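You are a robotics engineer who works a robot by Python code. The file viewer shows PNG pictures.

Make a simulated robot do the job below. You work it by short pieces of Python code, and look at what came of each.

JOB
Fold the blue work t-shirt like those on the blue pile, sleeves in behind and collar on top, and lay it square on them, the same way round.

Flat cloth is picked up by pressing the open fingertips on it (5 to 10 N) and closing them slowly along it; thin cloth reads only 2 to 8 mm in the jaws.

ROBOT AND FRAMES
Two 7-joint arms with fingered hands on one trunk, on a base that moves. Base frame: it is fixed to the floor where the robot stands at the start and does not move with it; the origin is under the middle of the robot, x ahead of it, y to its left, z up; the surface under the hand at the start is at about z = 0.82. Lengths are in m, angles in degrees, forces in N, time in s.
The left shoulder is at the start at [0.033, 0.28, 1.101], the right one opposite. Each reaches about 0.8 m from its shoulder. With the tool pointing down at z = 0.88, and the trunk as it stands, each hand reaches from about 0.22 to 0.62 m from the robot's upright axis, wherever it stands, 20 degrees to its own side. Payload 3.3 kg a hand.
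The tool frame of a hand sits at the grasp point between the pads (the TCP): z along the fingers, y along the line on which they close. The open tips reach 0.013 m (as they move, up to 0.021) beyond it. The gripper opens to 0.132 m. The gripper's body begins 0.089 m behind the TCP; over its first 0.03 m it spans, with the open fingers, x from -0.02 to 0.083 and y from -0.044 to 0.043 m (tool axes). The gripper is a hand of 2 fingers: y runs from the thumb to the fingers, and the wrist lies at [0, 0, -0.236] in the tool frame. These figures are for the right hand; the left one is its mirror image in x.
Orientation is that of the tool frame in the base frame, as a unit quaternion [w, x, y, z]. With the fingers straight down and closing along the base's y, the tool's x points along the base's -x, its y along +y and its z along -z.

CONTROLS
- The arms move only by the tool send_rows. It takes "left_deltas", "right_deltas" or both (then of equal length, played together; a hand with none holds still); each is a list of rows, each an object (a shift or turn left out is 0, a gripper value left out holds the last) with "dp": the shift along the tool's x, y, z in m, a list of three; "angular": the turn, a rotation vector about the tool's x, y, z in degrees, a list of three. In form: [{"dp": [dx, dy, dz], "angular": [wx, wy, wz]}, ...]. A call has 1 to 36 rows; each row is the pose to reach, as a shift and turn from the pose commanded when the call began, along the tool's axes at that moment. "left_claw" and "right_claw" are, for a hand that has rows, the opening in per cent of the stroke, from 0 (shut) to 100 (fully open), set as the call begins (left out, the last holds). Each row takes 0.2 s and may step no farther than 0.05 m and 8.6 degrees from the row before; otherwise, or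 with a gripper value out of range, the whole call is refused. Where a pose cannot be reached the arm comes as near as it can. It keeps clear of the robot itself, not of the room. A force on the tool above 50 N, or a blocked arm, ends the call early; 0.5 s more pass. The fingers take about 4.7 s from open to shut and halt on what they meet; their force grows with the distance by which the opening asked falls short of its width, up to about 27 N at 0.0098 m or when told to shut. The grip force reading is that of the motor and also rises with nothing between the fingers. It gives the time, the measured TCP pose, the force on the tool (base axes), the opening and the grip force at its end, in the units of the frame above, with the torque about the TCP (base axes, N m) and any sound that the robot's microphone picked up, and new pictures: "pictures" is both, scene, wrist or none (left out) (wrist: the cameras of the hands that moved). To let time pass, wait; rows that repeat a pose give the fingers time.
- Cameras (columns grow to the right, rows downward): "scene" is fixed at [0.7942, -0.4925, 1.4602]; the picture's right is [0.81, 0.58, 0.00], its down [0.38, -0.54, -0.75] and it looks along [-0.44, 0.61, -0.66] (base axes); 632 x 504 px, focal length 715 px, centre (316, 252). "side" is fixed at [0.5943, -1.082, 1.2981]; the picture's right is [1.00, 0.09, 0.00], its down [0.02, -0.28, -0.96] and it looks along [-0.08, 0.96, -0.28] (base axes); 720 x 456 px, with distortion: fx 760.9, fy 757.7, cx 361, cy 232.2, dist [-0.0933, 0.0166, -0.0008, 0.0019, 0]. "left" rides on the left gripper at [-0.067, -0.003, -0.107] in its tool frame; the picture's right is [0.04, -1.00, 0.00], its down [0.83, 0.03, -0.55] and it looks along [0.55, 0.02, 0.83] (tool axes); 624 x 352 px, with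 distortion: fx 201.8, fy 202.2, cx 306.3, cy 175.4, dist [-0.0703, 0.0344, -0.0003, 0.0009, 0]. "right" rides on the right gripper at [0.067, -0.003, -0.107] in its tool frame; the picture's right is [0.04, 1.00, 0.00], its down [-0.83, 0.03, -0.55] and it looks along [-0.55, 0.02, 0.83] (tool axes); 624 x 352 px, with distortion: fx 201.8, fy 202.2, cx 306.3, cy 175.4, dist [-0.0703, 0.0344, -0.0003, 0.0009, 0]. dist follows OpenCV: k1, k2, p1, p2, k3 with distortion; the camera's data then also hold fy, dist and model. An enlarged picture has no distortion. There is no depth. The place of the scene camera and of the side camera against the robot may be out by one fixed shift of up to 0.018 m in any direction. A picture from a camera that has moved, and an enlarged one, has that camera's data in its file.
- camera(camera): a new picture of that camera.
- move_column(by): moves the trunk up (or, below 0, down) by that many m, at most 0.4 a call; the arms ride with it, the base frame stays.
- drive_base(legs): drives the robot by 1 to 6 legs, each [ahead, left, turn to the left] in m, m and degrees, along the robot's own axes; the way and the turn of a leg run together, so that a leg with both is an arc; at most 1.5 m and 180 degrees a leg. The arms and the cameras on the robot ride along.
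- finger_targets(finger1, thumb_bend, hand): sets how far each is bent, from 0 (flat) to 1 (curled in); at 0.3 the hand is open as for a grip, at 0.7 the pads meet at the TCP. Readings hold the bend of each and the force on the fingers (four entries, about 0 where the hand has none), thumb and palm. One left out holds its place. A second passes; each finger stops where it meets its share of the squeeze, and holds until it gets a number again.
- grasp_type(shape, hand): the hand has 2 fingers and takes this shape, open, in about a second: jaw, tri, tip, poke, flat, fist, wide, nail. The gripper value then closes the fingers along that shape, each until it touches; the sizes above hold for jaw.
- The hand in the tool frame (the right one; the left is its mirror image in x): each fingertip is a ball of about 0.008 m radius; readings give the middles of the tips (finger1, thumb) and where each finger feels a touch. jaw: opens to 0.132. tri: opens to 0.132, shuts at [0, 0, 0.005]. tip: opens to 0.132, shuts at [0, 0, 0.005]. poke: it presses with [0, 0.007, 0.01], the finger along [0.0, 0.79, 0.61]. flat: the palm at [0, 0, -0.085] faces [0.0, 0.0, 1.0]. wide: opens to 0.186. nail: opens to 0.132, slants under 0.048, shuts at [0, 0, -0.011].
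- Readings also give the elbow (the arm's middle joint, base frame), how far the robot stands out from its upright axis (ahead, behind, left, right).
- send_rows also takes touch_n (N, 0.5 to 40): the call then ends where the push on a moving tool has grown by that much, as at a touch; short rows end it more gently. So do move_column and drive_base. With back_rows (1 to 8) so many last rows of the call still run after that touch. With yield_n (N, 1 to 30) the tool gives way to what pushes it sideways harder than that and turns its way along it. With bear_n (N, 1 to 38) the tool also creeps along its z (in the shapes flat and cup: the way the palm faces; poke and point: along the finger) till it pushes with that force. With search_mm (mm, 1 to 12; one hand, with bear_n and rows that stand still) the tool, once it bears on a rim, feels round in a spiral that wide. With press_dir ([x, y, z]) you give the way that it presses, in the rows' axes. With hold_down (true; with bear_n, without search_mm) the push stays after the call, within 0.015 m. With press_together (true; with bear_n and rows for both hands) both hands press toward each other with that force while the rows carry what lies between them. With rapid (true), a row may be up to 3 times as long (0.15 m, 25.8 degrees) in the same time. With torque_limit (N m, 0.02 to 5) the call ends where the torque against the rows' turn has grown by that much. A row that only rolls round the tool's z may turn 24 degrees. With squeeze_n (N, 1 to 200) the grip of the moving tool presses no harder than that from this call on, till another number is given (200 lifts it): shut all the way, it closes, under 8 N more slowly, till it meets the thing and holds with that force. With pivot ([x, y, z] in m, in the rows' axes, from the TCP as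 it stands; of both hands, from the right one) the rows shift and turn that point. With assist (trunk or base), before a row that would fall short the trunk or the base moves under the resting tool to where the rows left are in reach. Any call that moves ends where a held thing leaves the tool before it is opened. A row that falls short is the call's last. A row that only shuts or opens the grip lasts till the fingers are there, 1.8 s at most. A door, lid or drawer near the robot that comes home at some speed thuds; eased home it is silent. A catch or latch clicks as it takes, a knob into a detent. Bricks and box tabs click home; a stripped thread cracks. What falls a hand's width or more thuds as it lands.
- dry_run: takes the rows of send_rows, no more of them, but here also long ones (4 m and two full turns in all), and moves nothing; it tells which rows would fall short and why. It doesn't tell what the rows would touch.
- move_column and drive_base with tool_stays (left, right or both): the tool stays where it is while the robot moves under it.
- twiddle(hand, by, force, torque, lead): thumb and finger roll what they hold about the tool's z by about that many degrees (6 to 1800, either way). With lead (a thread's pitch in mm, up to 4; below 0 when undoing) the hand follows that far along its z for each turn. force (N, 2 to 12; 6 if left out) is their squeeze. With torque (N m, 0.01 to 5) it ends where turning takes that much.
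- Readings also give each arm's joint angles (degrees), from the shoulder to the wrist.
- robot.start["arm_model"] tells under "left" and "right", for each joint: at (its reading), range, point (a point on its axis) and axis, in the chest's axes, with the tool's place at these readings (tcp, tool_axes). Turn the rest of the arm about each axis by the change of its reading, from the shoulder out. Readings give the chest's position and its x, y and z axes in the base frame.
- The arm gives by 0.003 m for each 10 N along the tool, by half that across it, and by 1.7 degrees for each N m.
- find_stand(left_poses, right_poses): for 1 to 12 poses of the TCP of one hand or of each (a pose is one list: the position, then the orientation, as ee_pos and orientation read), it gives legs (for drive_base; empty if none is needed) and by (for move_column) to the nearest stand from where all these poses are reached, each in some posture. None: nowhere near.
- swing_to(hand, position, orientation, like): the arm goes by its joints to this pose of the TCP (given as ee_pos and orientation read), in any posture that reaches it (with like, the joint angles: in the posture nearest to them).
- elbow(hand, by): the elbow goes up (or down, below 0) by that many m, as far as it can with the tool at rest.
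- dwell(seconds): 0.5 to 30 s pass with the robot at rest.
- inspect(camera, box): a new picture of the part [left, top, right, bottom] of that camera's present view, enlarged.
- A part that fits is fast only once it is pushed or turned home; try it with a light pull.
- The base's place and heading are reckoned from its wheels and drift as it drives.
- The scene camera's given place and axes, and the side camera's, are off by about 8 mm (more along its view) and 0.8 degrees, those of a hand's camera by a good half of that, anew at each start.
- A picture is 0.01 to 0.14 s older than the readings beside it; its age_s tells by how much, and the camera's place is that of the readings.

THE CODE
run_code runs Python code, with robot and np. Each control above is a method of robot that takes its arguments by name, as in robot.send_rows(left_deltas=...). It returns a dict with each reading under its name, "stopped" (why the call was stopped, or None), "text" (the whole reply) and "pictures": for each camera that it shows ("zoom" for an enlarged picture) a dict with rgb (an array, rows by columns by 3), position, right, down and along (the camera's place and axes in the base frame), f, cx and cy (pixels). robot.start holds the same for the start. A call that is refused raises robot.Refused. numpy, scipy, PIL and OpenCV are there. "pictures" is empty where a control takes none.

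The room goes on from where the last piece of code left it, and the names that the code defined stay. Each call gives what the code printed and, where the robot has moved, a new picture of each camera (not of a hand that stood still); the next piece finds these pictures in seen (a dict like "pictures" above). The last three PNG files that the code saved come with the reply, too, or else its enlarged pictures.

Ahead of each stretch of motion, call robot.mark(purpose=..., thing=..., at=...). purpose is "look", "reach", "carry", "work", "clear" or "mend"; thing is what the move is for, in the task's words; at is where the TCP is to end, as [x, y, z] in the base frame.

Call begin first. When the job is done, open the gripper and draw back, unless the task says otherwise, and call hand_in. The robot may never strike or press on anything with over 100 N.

Request:
begin()

```text
The code runs in /workdir/runs/start0.
t: 0.0
left_ee_pos: [0.2767, 0.0635, 1.0944]
left_orientation: [-0.001, -0.001, 1.0, 0.0]
left_force: [0.0, 0.0, 0.0]
left_wrist_torque: [0.0, 0.0, 0.0]
left_width: 0.1318
left_grasp_force: 0.1
left_shape: jaw
left_bend: [0.3, 0.3]
left_finger forces: [0.1, 0.0, 0.0, 0.0, 0.1, 0.0]
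left_fingertips: [[-0.0008, 0.074, 0.0045], [-0.0003, -0.075, 0.0053]]
left_joint angles: [158.9, 2.2, -103.2, 94.5, -72.1, 64.3, -84.7]
left_elbow: [0.16, 0.264, 1.364]
right_ee_pos: [0.3573, -0.1999, 1.0574]
right_orientation: [0.0, 0.0, 1.0, 0.0]
right_force: [0.0, 0.0, 0.0]
right_wrist_torque: [0.0, 0.0, 0.0]
right_width: 0.1318
right_grasp_force: 0.1
right_shape: jaw
right_bend: [0.3, 0.3]
right_finger forces: [0.0, 0.0, 0.0, 0.0, 0.0, 0.0]
right_fingertips: [[0.0003, 0.0737, 0.0055], [0.0001, -0.0739, 0.0054]]
right_joint angles: [155.0, 17.4, -122.2, 98.9, -73.4, 55.4, 72.6]
right_elbow: [0.181, -0.344, 1.344]
trunk travel left (down, up): [-0.383, 0.378]
robot x, y, heading: [0.0047, -0.0003, -0.2]
stands out: [0.4, 0.28, 0.34, 0.41]
chest position: [0.0159, -0.0007, 1.1011]
chest axes: [[0.998, 0.0, -0.0627], [0.0, 1.0, 0.0006], [0.0627, -0.0006, 0.998]]
at 0 s; pictures: scene, right, left, side
```

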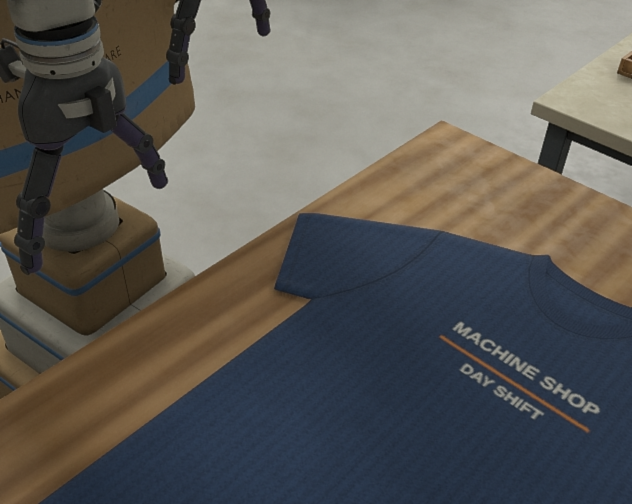

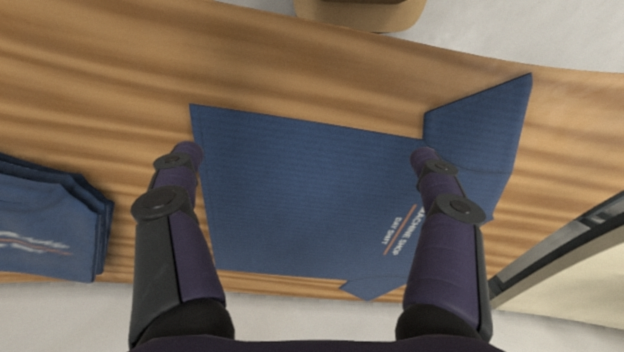

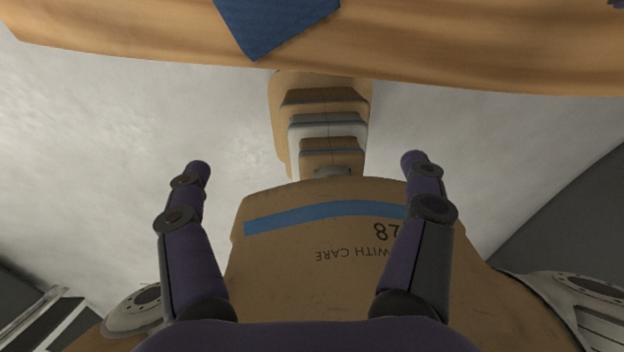

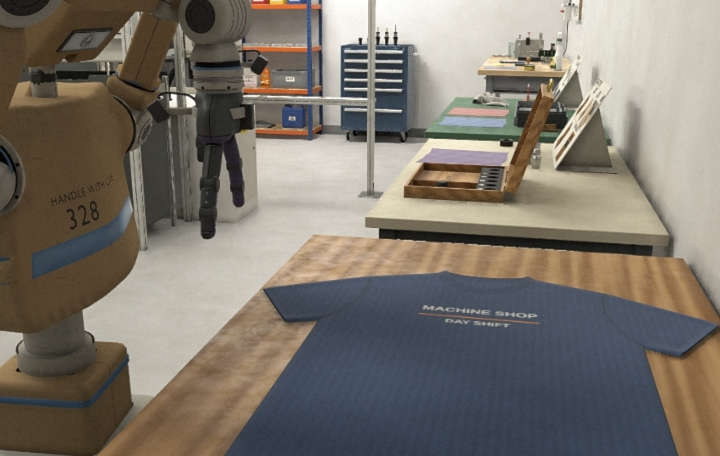

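```python
import numpy as np, cv2
from PIL import Image
print(robot.start.keys())
P=robot.start['pictures']
for k,v in P.items():
    print(k,{a:(b if a!='rgb' else b.shape) for a,b in v.items()})
print(robot.start['arm_model'])
r=robot.inspect(camera='right',box=[0,130,160,300])
print({a:(b if a!='rgb' else b.shape) for a,b in r['pictures']['zoom'].items()})
Image.fromarray(r['pictures']['zoom']['rgb']).save('z1.png')
im=P['right']['rgb']
Image.fromarray(im).resize((1872,1056),Image.LANCZOS).save('r0.png')
```

```text
dict_keys(['stopped', 'text', 't', 'left_ee_pos', 'left_orientation', 'left_force', 'left_wrist_torque', 'left_width', 'left_grasp_force', 'left_shape', 'left_bend', 'left_finger forces', 'left_fingertips', 'left_joint angles', 'left_elbow', 'right_ee_pos', 'right_orientation', 'right_force', 'right_wrist_torque', 'right_width', 'right_grasp_force', 'right_shape', 'right_bend', 'right_finger forces', 'right_fingertips', 'right_joint angles', 'right_elbow', 'trunk travel left (down, up)', 'robot x, y, heading', 'stands out', 'chest position', 'chest axes', 'pictures', 'arm_model'])
scene {'position': array([ 0.7942, -0.4925,  1.4602]), 'right': array([0.8132, 0.582 , 0.    ]), 'down': array([ 0.3848, -0.5377, -0.7502]), 'along': array([-0.4366,  0.61  , -0.6613]), 'f': 715.4, 'cx': 316.0, 'cy': 252.0, 'age_s': 0.103, 'rgb': (504, 632, 3)}
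right {'position': array([ 0.29  , -0.2026,  1.1636]), 'right': array([-0.0397,  0.9992,  0.0021]), 'down': array([0.8322, 0.0319, 0.5536]), 'along': array([ 0.5531,  0.0238, -0.8328]), 'f': 201.8, 'cx': 306.3, 'cy': 175.4, 'fy': 202.2, 'dist': array([-0.0703,  0.0344, -0.0003,  0.0009,  0.    ]), 'model': 'radial', 'age_s': 0.039, 'rgb': (352, 624, 3)}
left {'position': array([0.3437, 0.0605, 1.2018]), 'right': array([-0.0411, -0.9992, -0.0021]), 'down': array([-0.833 ,  0.033 ,  0.5524]), 'along': array([-0.5518,  0.0245, -0.8336]), 'f': 201.8, 'cx': 306.3, 'cy': 175.4, 'fy': 202.2, 'dist': array([-0.0703,  0.0344, -0.0003,  0.0009,  0.    ]), 'model': 'radial', 'age_s': 0.025, 'rgb': (352, 624, 3)}
side {'position': array([ 0.5943, -1.082 ,  1.2981]), 'right': array([0.9963, 0.0857, 0.    ]), 'down': array([ 0.0243, -0.282 , -0.9591]), 'along': array([-0.0822,  0.9556, -0.2831]), 'f': 760.9, 'cx': 361.0, 'cy': 232.2, 'fy': 757.7, 'dist': array([-0.0933,  0.0166, -0.0008,  0.0019,  0.    ]), 'model': 'radial', 'age_s': 0.057, 'rgb': (456, 720, 3)}
{'left': {'at': [158.92, 2.16, -103.23, 94.53, -72.08, 64.26, -84.75], 'range': [[-66.0, 170.0], [-23.0, 147.0], [-147.0, 147.0], [2.0, 144.0], [-84.0, 84.0], [-115.0, 115.0], [-172.0, 172.0]], 'point': [[0.0166, 0.2148, 0.0007], [0.0166, 0.2809, 0.0006], [0.0477, 0.2843, 0.0822], [0.1268, 0.2645, 0.2711], [0.1766, 0.0708, 0.2735], [0.242, 0.065, 0.247], [0.2455, 0.065, 0.1921]], 'axis': [[0.0, -1.0, 0.0006], [-0.9342, 0.0003, 0.3569], [-0.3566, -0.0383, -0.9335], [0.9063, 0.2284, -0.3556], [-0.3734, 0.0387, -0.9269], [0.0905, 0.9959, 0.0051], [-0.0646, 0.0008, 0.9979]], 'slides': [False, False, False, False, False, False, False], 'tcp': [0.2572, 0.0648, 0.0111], 'tool_axes': [[-0.9979, -0.0009, -0.0646], [-0.0008, 1.0, -0.0008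], [0.0646, -0.0008, -0.9979]]}, 'right': {'at': [155.03, 17.37, -122.19, 98.94, -73.37, 55.43, 72.64], 'range': [[-66.0, 170.0], [-23.0, 147.0], [-147.0, 147.0], [2.0, 144.0], [-84.0, 84.0], [-115.0, 115.0], [-172.0, 172.0]], 'point': [[0.0166, -0.2135, 0.0009], [0.0166, -0.2795, 0.001], [0.0515, -0.3056, 0.0767], [0.1498, -0.3434, 0.2535], [0.2666, -0.1811, 0.2521], [0.3247, -0.1985, 0.2157], [0.3283, -0.1985, 0.1608]], 'axis': [[0.0, -1.0, 0.0006], [0.9078, -0.0003, -0.4194], [0.4002, -0.2979, 0.8666], [-0.7016, 0.5088, 0.4989], [0.4869, -0.1689, 0.8569], [0.2978, 0.9544, 0.0189], [0.065, -0.0005, -0.9979]], 'slides': [False, False, False, False, False, False, False], 'tcp': [0.3401, -0.1986, -0.0202], 'tool_axes': [[-0.9979, 0.0, -0.065], [0.0, 1.0, -0.0005], [0.065, -0.0005, -0.9979]]}}
{'position': array([ 0.29  , -0.2026,  1.1636]), 'right': array([-0.0397,  0.9992,  0.0021]), 'down': array([0.8322, 0.0319, 0.5536]), 'along': array([ 0.5531,  0.0238, -0.8328]), 'f': 401.5, 'cx': 729.0, 'cy': 92.9, 'age_s': 0.039, 'rgb': (350, 624, 3)}
at 0 s; pictures: z1.png, r0.png
```

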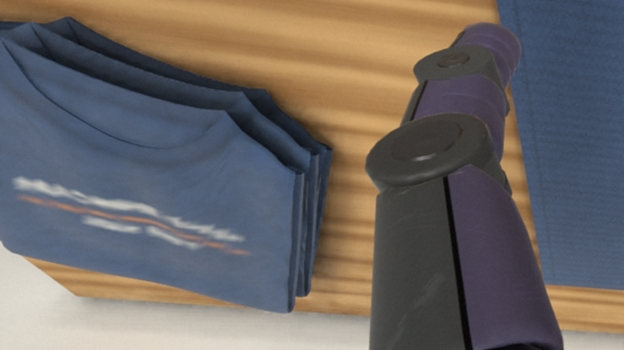

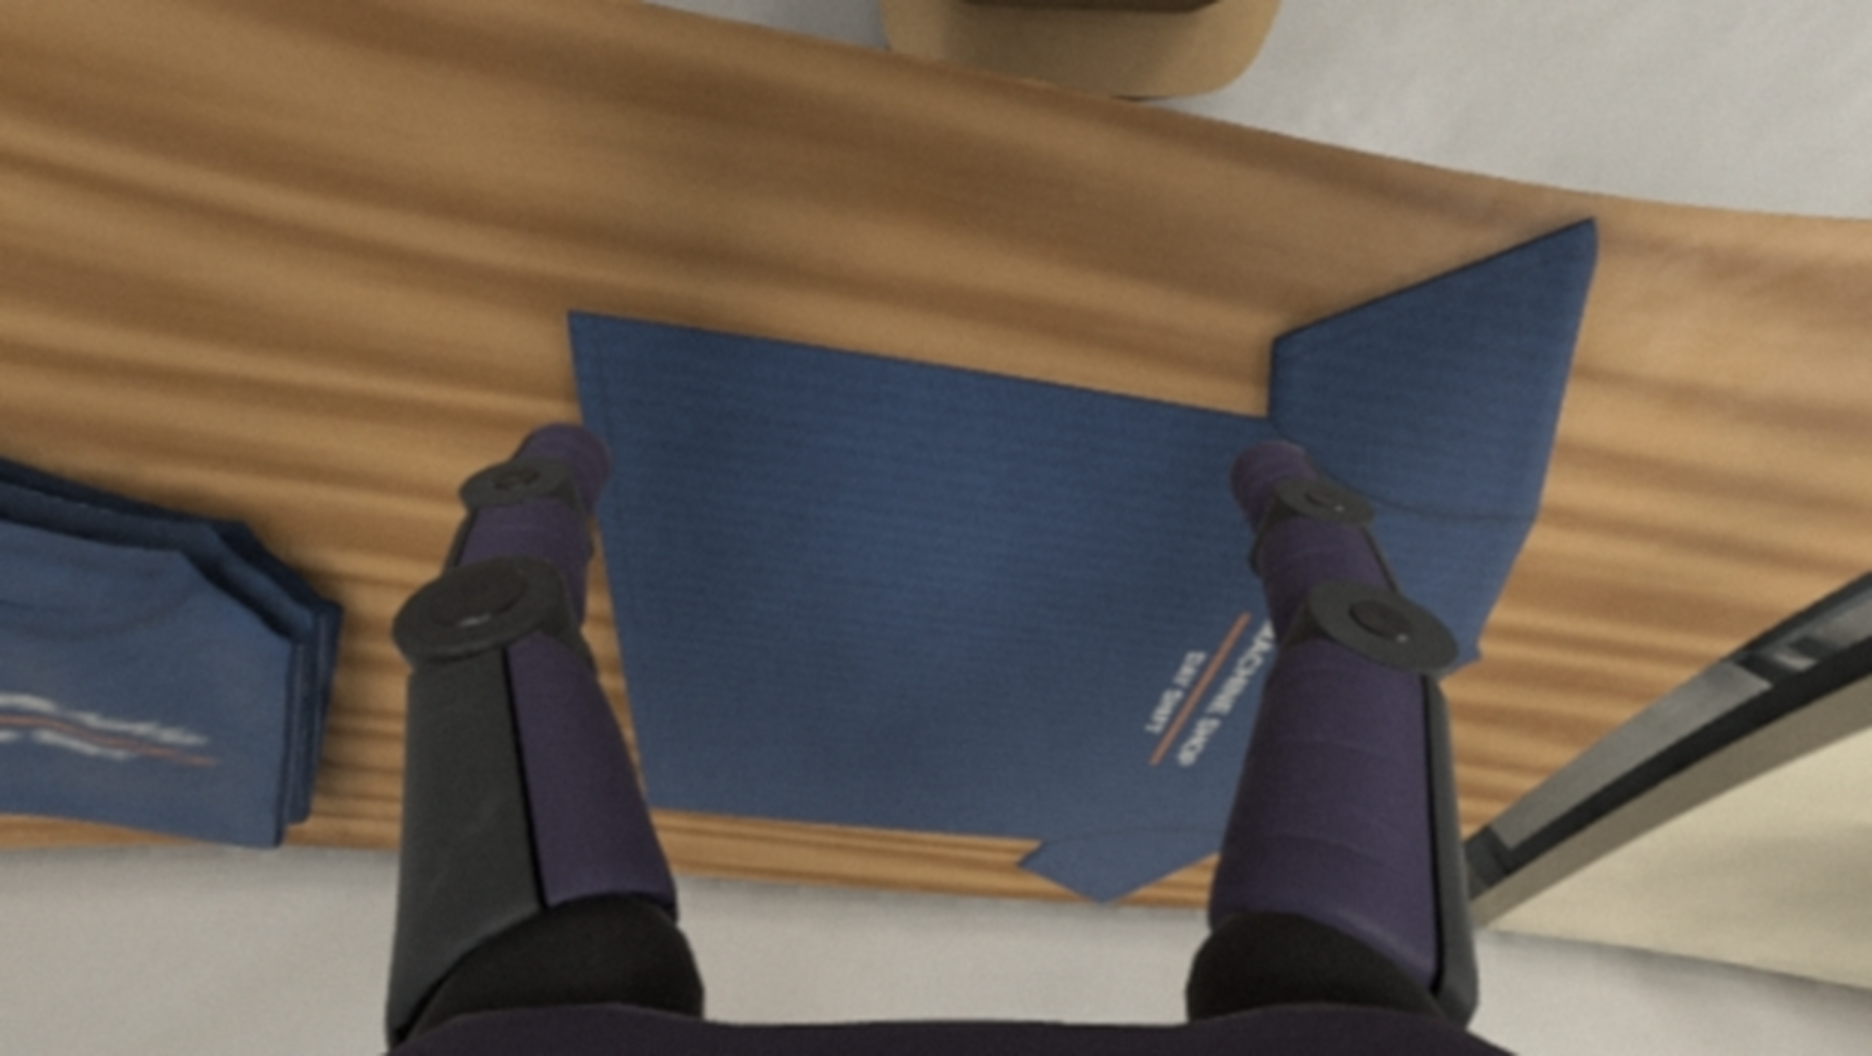

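```python
from scipy.spatial.transform import Rotation as Rot
def proj(c,P):
    P=np.asarray(P,float); d=P-c['position']
    x=d@c['right']; y=d@c['down']; z=d@c['along']
    z=np.where(z<1e-3,np.nan,z)
    a=x/z;b=y/z
    if 'dist' in c:
        k1,k2,p1,p2,k3=c['dist']; r2=a*a+b*b
        g=1+k1*r2+k2*r2*r2+k3*r2**3
        a,b=a*g+2*p1*a*b+p2*(r2+2*a*a), b*g+p1*(r2+2*b*b)+2*p2*a*b
    return np.stack([c['f']*a+c['cx'],c.get('fy',c['f'])*b+c['cy']],-1)
def ray(c,u,v):
    K=np.array([[c['f'],0,c['cx']],[0,c.get('fy',c['f']),c['cy']],[0,0,1]])
    if 'dist' in c:
        a,b=cv2.undistortPointsIter(np.array([[[u,v]]],float),K,np.array(c['dist']),None,None,(3,100,1e-9))[0,0]
    else:
        a=(u-c['cx'])/c['f'];b=(v-c['cy'])/c.get('fy',c['f'])
    d=a*c['right']+b*c['down']+c['along']
    return d/np.linalg.norm(d)
def hit(c,u,v,z=0.82):
    d=ray(c,u,v); return c['position']+d*(z-c['position'][2])/d[2]
def top(c,z=0.82,xr=(0.1,1.2),yr=(-1.3,0.5),s=700,grid=0.1):
    # picture: up = +x, left = +y
    H=int((xr[1]-xr[0])*s);W=int((yr[1]-yr[0])*s)
    X=xr[1]-(np.arange(H)+.5)/s; Y=yr[1]-(np.arange(W)+.5)/s
    XX,YY=np.meshgrid(X,Y,indexing='ij')
    uv=proj(c,np.stack([XX,YY,np.full_like(XX,z)],-1)).astype(np.float32)
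    uv=np.nan_to_num(uv,nan=-10)
    im=cv2.remap(c['rgb'],uv[...,0],uv[...,1],cv2.INTER_CUBIC)
    im=np.ascontiguousarray(im)
    if grid:
        ov=im.copy()
        for x in np.arange(np.ceil(xr[0]/grid)*grid,xr[1],grid):
            r=int((xr[1]-x)*s); cv2.line(ov,(0,r),(W,r),(255,255,0),1)
        for y in np.arange(np.ceil(yr[0]/grid)*grid,yr[1],grid):
            q=int((yr[1]-y)*s); cv2.line(ov,(q,0),(q,H),(255,255,0),1)
        im=cv2.addWeighted(im,0.7,ov,0.3,0)
        for x in np.arange(np.ceil(xr[0]/grid)*grid,xr[1],grid):
            r=int((xr[1]-x)*s); cv2.putText(im,'%.2f'%x,(2,r-2),0,0.4,(255,255,255),1)
        for y in np.arange(np.ceil(yr[0]/grid)*grid,yr[1],grid):
            q=int((yr[1]-y)*s); cv2.putText(im,'%.2f'%y,(q+2,12),0,0.4,(255,255,255),1)
    return im
def save(im,n): Image.fromarray(im).save(n)
save(top(P['right']),'t1.png');save(top(P['scene']),'t2.png');save(top(P['side']),'t3.png')
```

```text
at 0 s; pictures: t1.png, t2.png, t3.png
```

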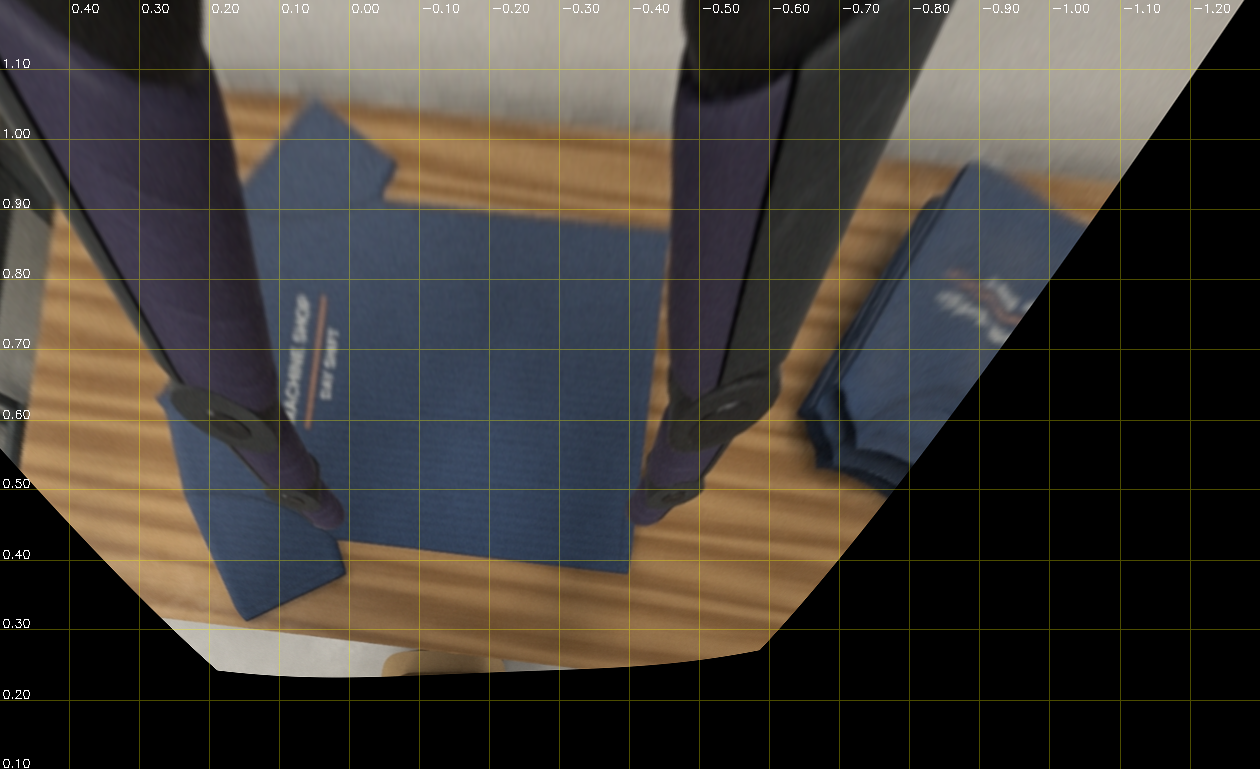

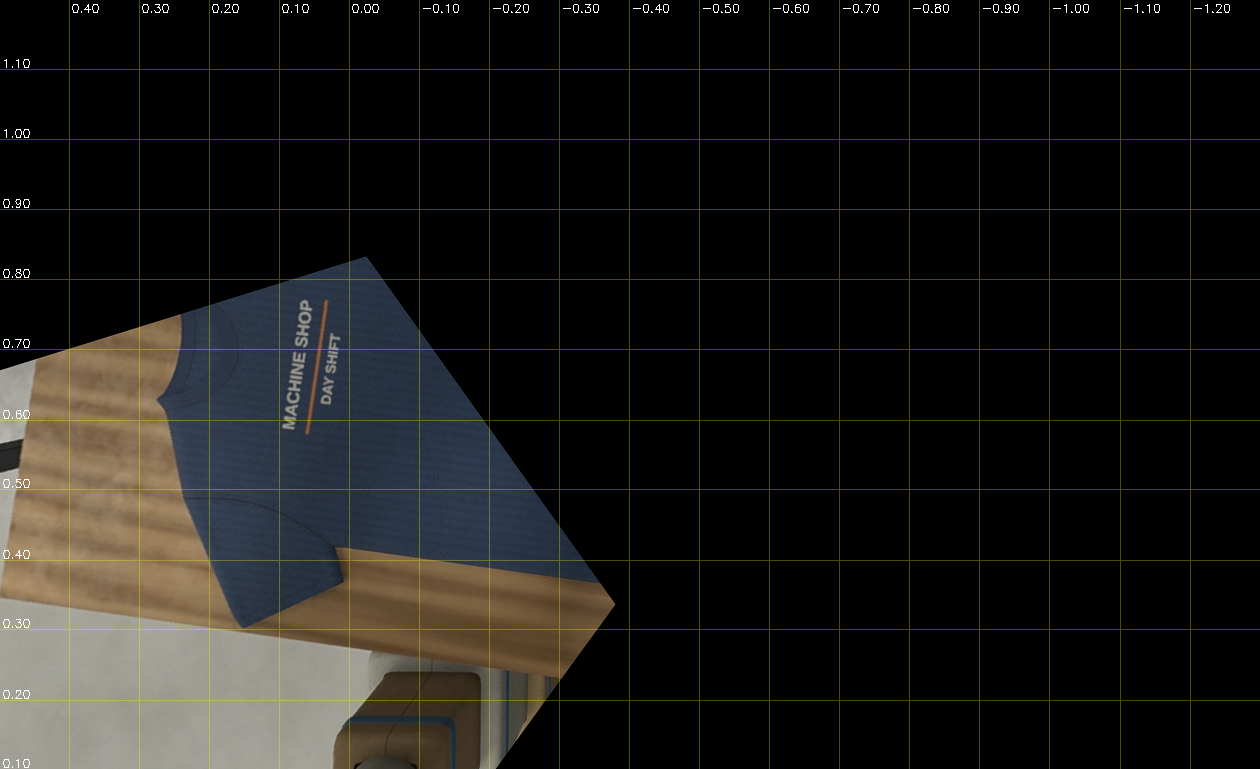

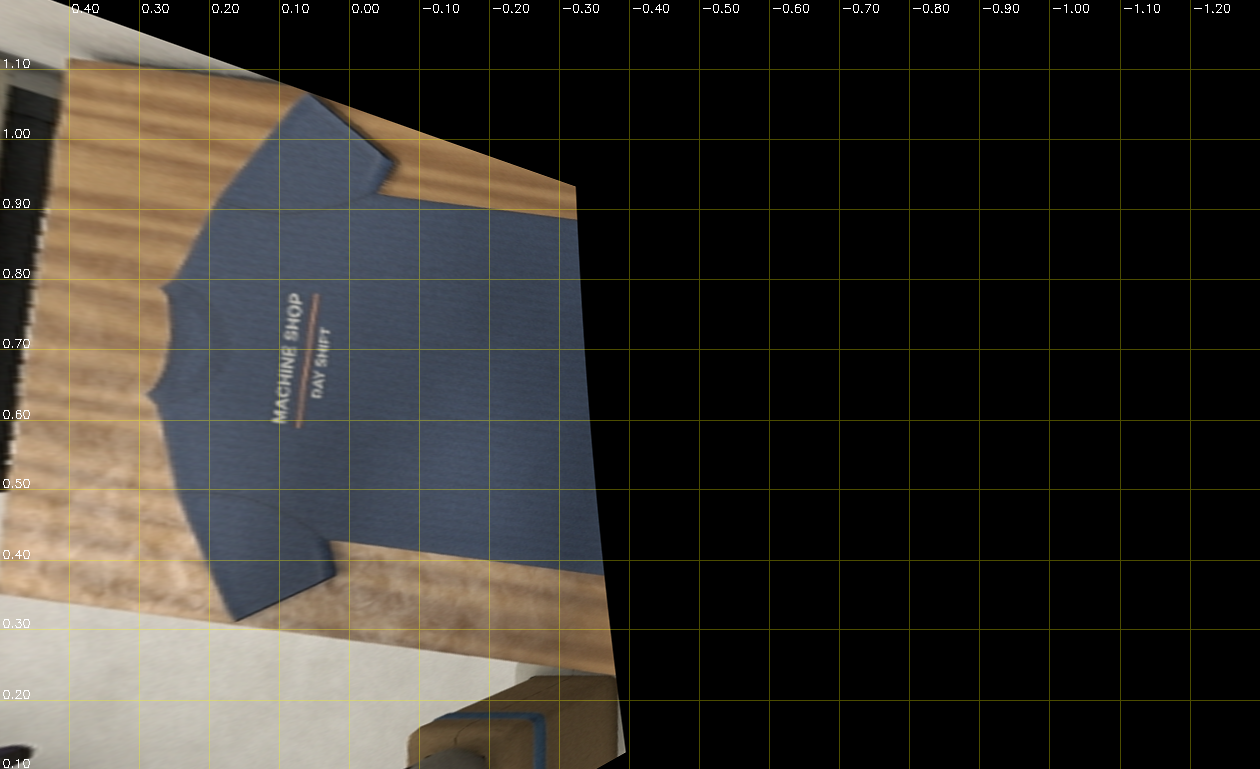

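```python
Z={}
for n,cam,box in [('a','right',[0,145,120,290]),('b','side',[250,260,420,370]),('c','scene',[480,230,632,360])]:
    r=robot.inspect(camera=cam,box=box); Z[n]=r['pictures']['zoom']
    im=Z[n]['rgb']; print(im.shape,Z[n]['f'],Z[n]['cx'],Z[n]['cy'])
    Image.fromarray(im).resize((im.shape[1]*2,im.shape[0]*2),Image.LANCZOS).save(n+'.png')
```

```text
(350, 624, 3) 470.5 854.2 73.4
(456, 720, 3) 3119.9 467.6 -114.6
(504, 632, 3) 2773.7 -593.1 85.3
at 0 s; pictures: a.png, b.png, c.png
```

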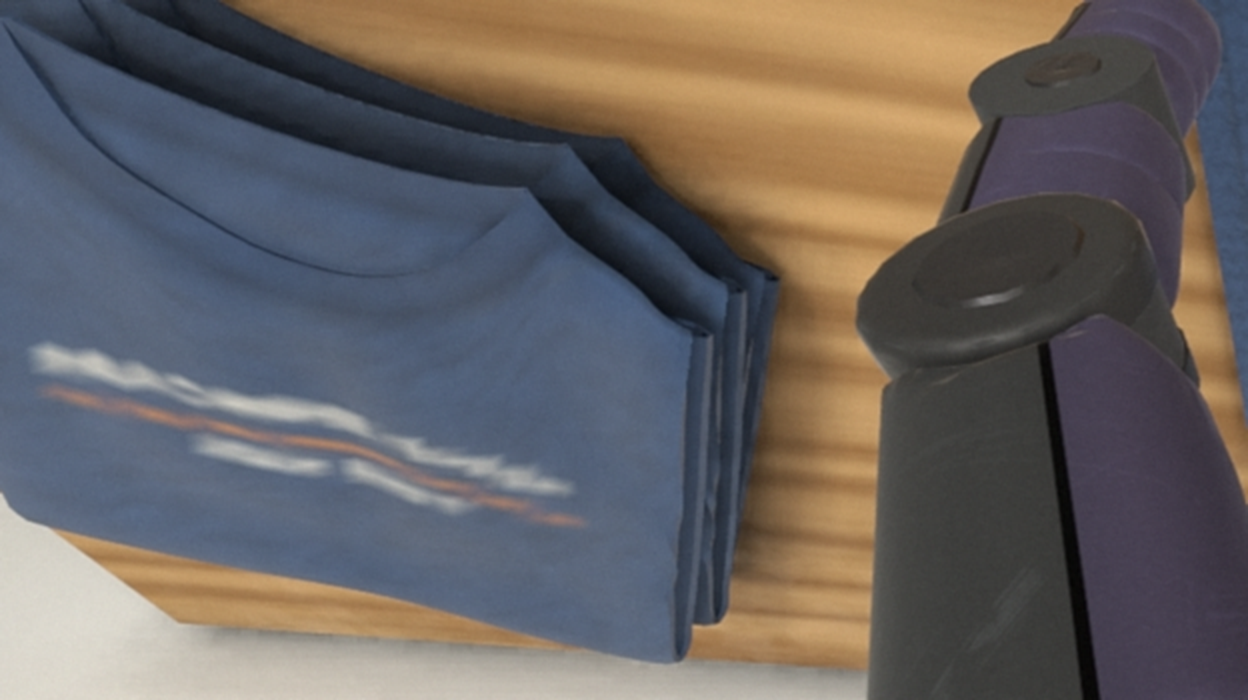

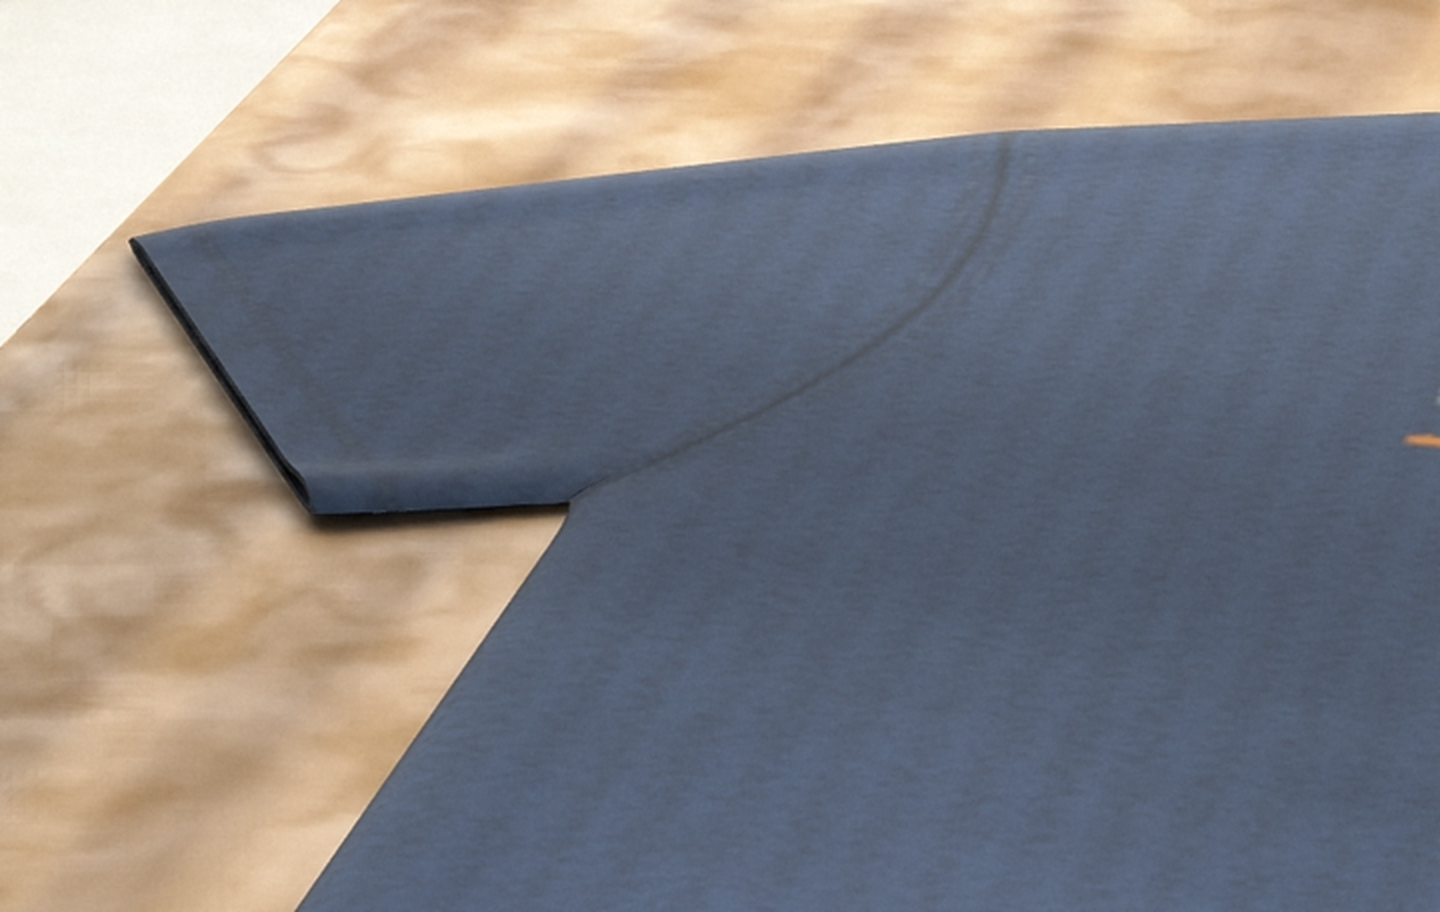

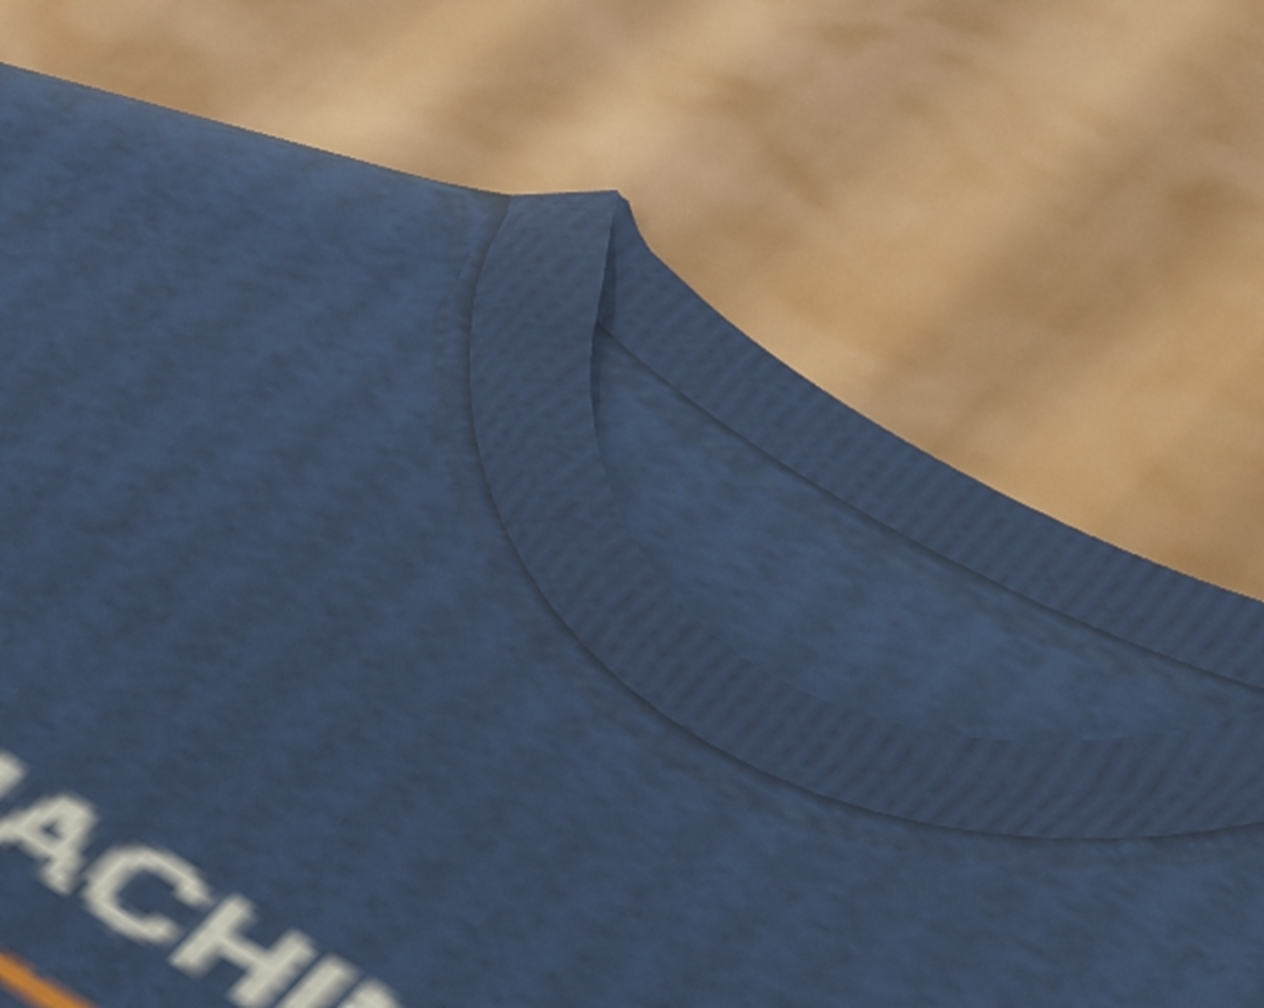

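```python
c=Z['a']
pts={'collarL':(525,187),'collarR':(5,22),'shoulderL':(712,335),'botL':(685,655),'botR':(15,515),'lineL':(585,522),'lineR':(42,392),'neck':(330,272)}
for z in (0.86,0.88,0.90):
    H={k:hit(c,u/2,v/2,z) for k,(u,v) in pts.items()}
    print(z,{k:np.round(v[:2],3).tolist() for k,v in H.items()})
    print(' line',np.linalg.norm(H['lineL']-H['lineR']),'collar',np.linalg.norm(H['collarL']-H['collarR']),'bottom',np.linalg.norm(H['botL']-H['botR']),'side',np.linalg.norm(H['botL']-H['shoulderL']))
print('table corner',hit(c,90,311), hit(c,30,266))
print('bottom shirt',hit(c,780/2,278/2,0.83),hit(c,622/2,138/2,0.83))
# flat shirt
s=P['scene']
for k,(u,v) in {'sleeveTip':(299,213),'sleeveLow':(275,290),'pit':(313,299),'shoulder':(444,231),'collar':(549,255),'lineA':(441,336),'lineB':(589,431),'side':(47,503),'tabcorner':(442,121),'tabedge':(0,402)}.items():
    print(k,np.round(hit(s,u,v,0.823),3))
s=P['right']
for k,(u,v) in {'hemN':(568,311),'hemF':(648,806),'sleeveTip':(1594,218),'sleeveLow':(1273,342),'pit':(1268,418),'shoulder':(1535,520),'collar':(1480,657),'pitF':(1042,841),'tipF':(1105,902),'lineA':(1246,613),'lineB':(1153,765)}.items():
    print(k,np.round(hit(s,(u+.5)/3-.5,(v+.5)/3-.5,0.823),3))
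save(top(c,z=0.88,xr=(0.35,1.0),yr=(-1.2,-0.5),s=1200,grid=0.05),'t1.png')
```

```text
0.86 {'collarL': [0.529, -0.663], 'collarR': [0.462, -0.8], 'shoulderL': [0.609, -0.633], 'botL': [0.882, -0.795], 'botR': [0.755, -1.065], 'lineL': [0.751, -0.774], 'lineR': [0.659, -0.965], 'neck': [0.578, -0.774]}
 line 0.21174989240571068 collar 0.1519981356472996 bottom 0.2988938591784099 side 0.3170869746546999
0.88 {'collarL': [0.513, -0.633], 'collarR': [0.45, -0.76], 'shoulderL': [0.588, -0.605], 'botL': [0.843, -0.756], 'botR': [0.725, -1.009], 'lineL': [0.72, -0.736], 'lineR': [0.634, -0.914], 'neck': [0.559, -0.737]}
 line 0.19780062413128974 collar 0.14198508323311643 bottom 0.27920388163042503 side 0.29619850465109643
0.9 {'collarL': [0.497, -0.602], 'collarR': [0.439, -0.721], 'shoulderL': [0.567, -0.577], 'botL': [0.804, -0.717], 'botR': [0.694, -0.952], 'lineL': [0.69, -0.699], 'lineR': [0.61, -0.864], 'neck': [0.54, -0.699]}
 line 0.1838513558568688 collar 0.13197203081893336 bottom 0.25951390408244035 side 0.27531003464749304
table corner [ 0.93062513 -1.17974908  0.82      ] [ 0.83273356 -1.16799361  0.82      ]
bottom shirt [ 0.60185561 -0.62420808  0.83      ] [ 0.52465951 -0.65119316  0.83      ]
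sleeveTip [0.304 0.15  0.823]
sleeveLow [0.374 0.006 0.823]
pit [0.422 0.021 0.823]
shoulder [0.493 0.235 0.823]
collar [0.631 0.272 0.823]
lineA [0.582 0.059 0.823]
lineB [0.772 0.031 0.823]
side [ 0.376 -0.353  0.823]
tabcorner [0.352 0.494 0.823]
tabedge [ 0.238 -0.306  0.823]
hemN [ 0.379 -0.395  0.823]
hemF [ 0.863 -0.454  0.823]
sleeveTip [0.313 0.146 0.823]
sleeveLow [0.381 0.004 0.823]
pit [0.428 0.018 0.823]
shoulder [0.494 0.234 0.823]
collar [0.627 0.272 0.823]
pitF [ 0.91  -0.048  0.823]
tipF [1.047 0.051 0.823]
lineA [0.585 0.058 0.823]
lineB [0.775 0.036 0.823]
at 0 s; pictures: t1.png
```

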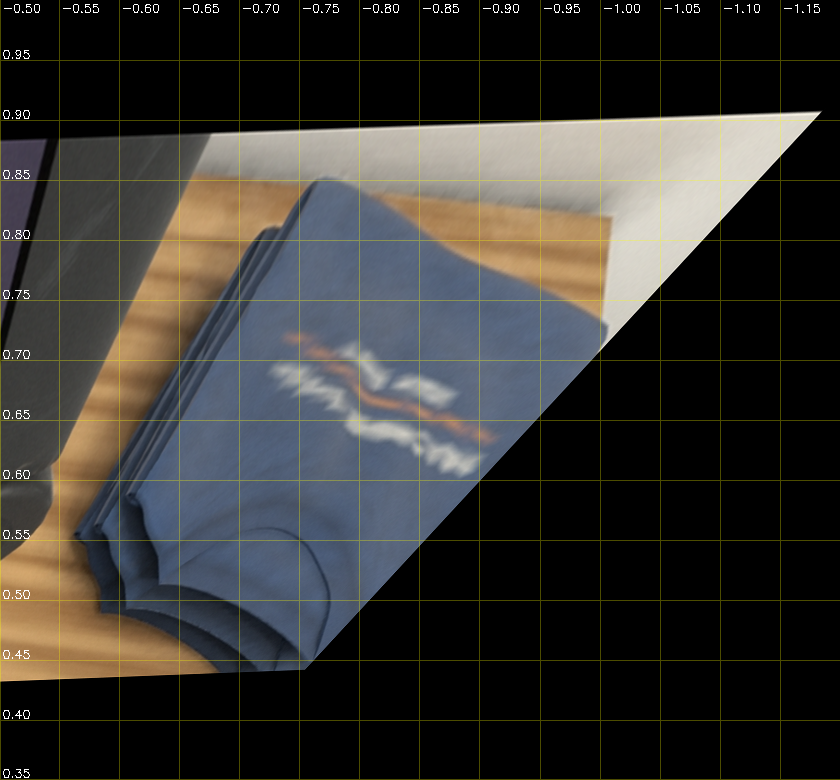

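```python
for n,cam,box in [('a','side',[0,180,240,456]),('b','scene',[0,100,260,420]),('c','left',[200,40,440,240])]:
    r=robot.inspect(camera=cam,box=box); Z[n+'2']=r['pictures']['zoom']
    im=Z[n+'2']['rgb']
    Image.fromarray(im).resize((im.shape[1]*2,im.shape[0]*2),Image.LANCZOS).save(n+'.png')
def quat(R):
    q=Rot.from_matrix(R).as_quat(); return [float(q[3]),float(q[0]),float(q[1]),float(q[2])]
def mat(q): return Rot.from_quat([q[1],q[2],q[3],q[0]]).as_matrix()
def frame(z,y):
    z=np.array(z,float);z/=np.linalg.norm(z);y=np.array(y,float);y-=z*(y@z);y/=np.linalg.norm(y)
    return np.stack([np.cross(y,z),y,z],1)
for x,zz in [(0.78,1.15),(0.85,1.15),(0.9,1.2),(0.9,0.9),(0.9,0.7),(0.9,0.5),(0.9,1.5)]:
    R=frame([1,0,0],[0,1,0])
    r=robot.find_stand(left_poses=[[x,0.28,zz]+quat(R)],right_poses=[[x,-0.28,zz]+quat(R)])
    print(x,zz,r['text'])
```

```text
0.78 1.15 legs: [[0.075, 0.0, 0.0]]
by: 0.0
0.85 1.15 legs: [[0.15, 0.0, 0.0]]
by: 0.0
0.9 1.2 legs: [[0.225, 0.0, 0.0]]
by: 0.0
0.9 0.9 legs: [[0.225, 0.0, 0.0]]
by: 0.0
0.9 0.7 legs: [[0.075, 0.15, 0.0]]
by: -0.3
0.9 0.5 legs: None
by: None
0.9 1.5 legs: [[0.15, 0.0, 0.0]]
by: 0.3
at 0 s; pictures: scene, side, a.png, b.png, c.png
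```

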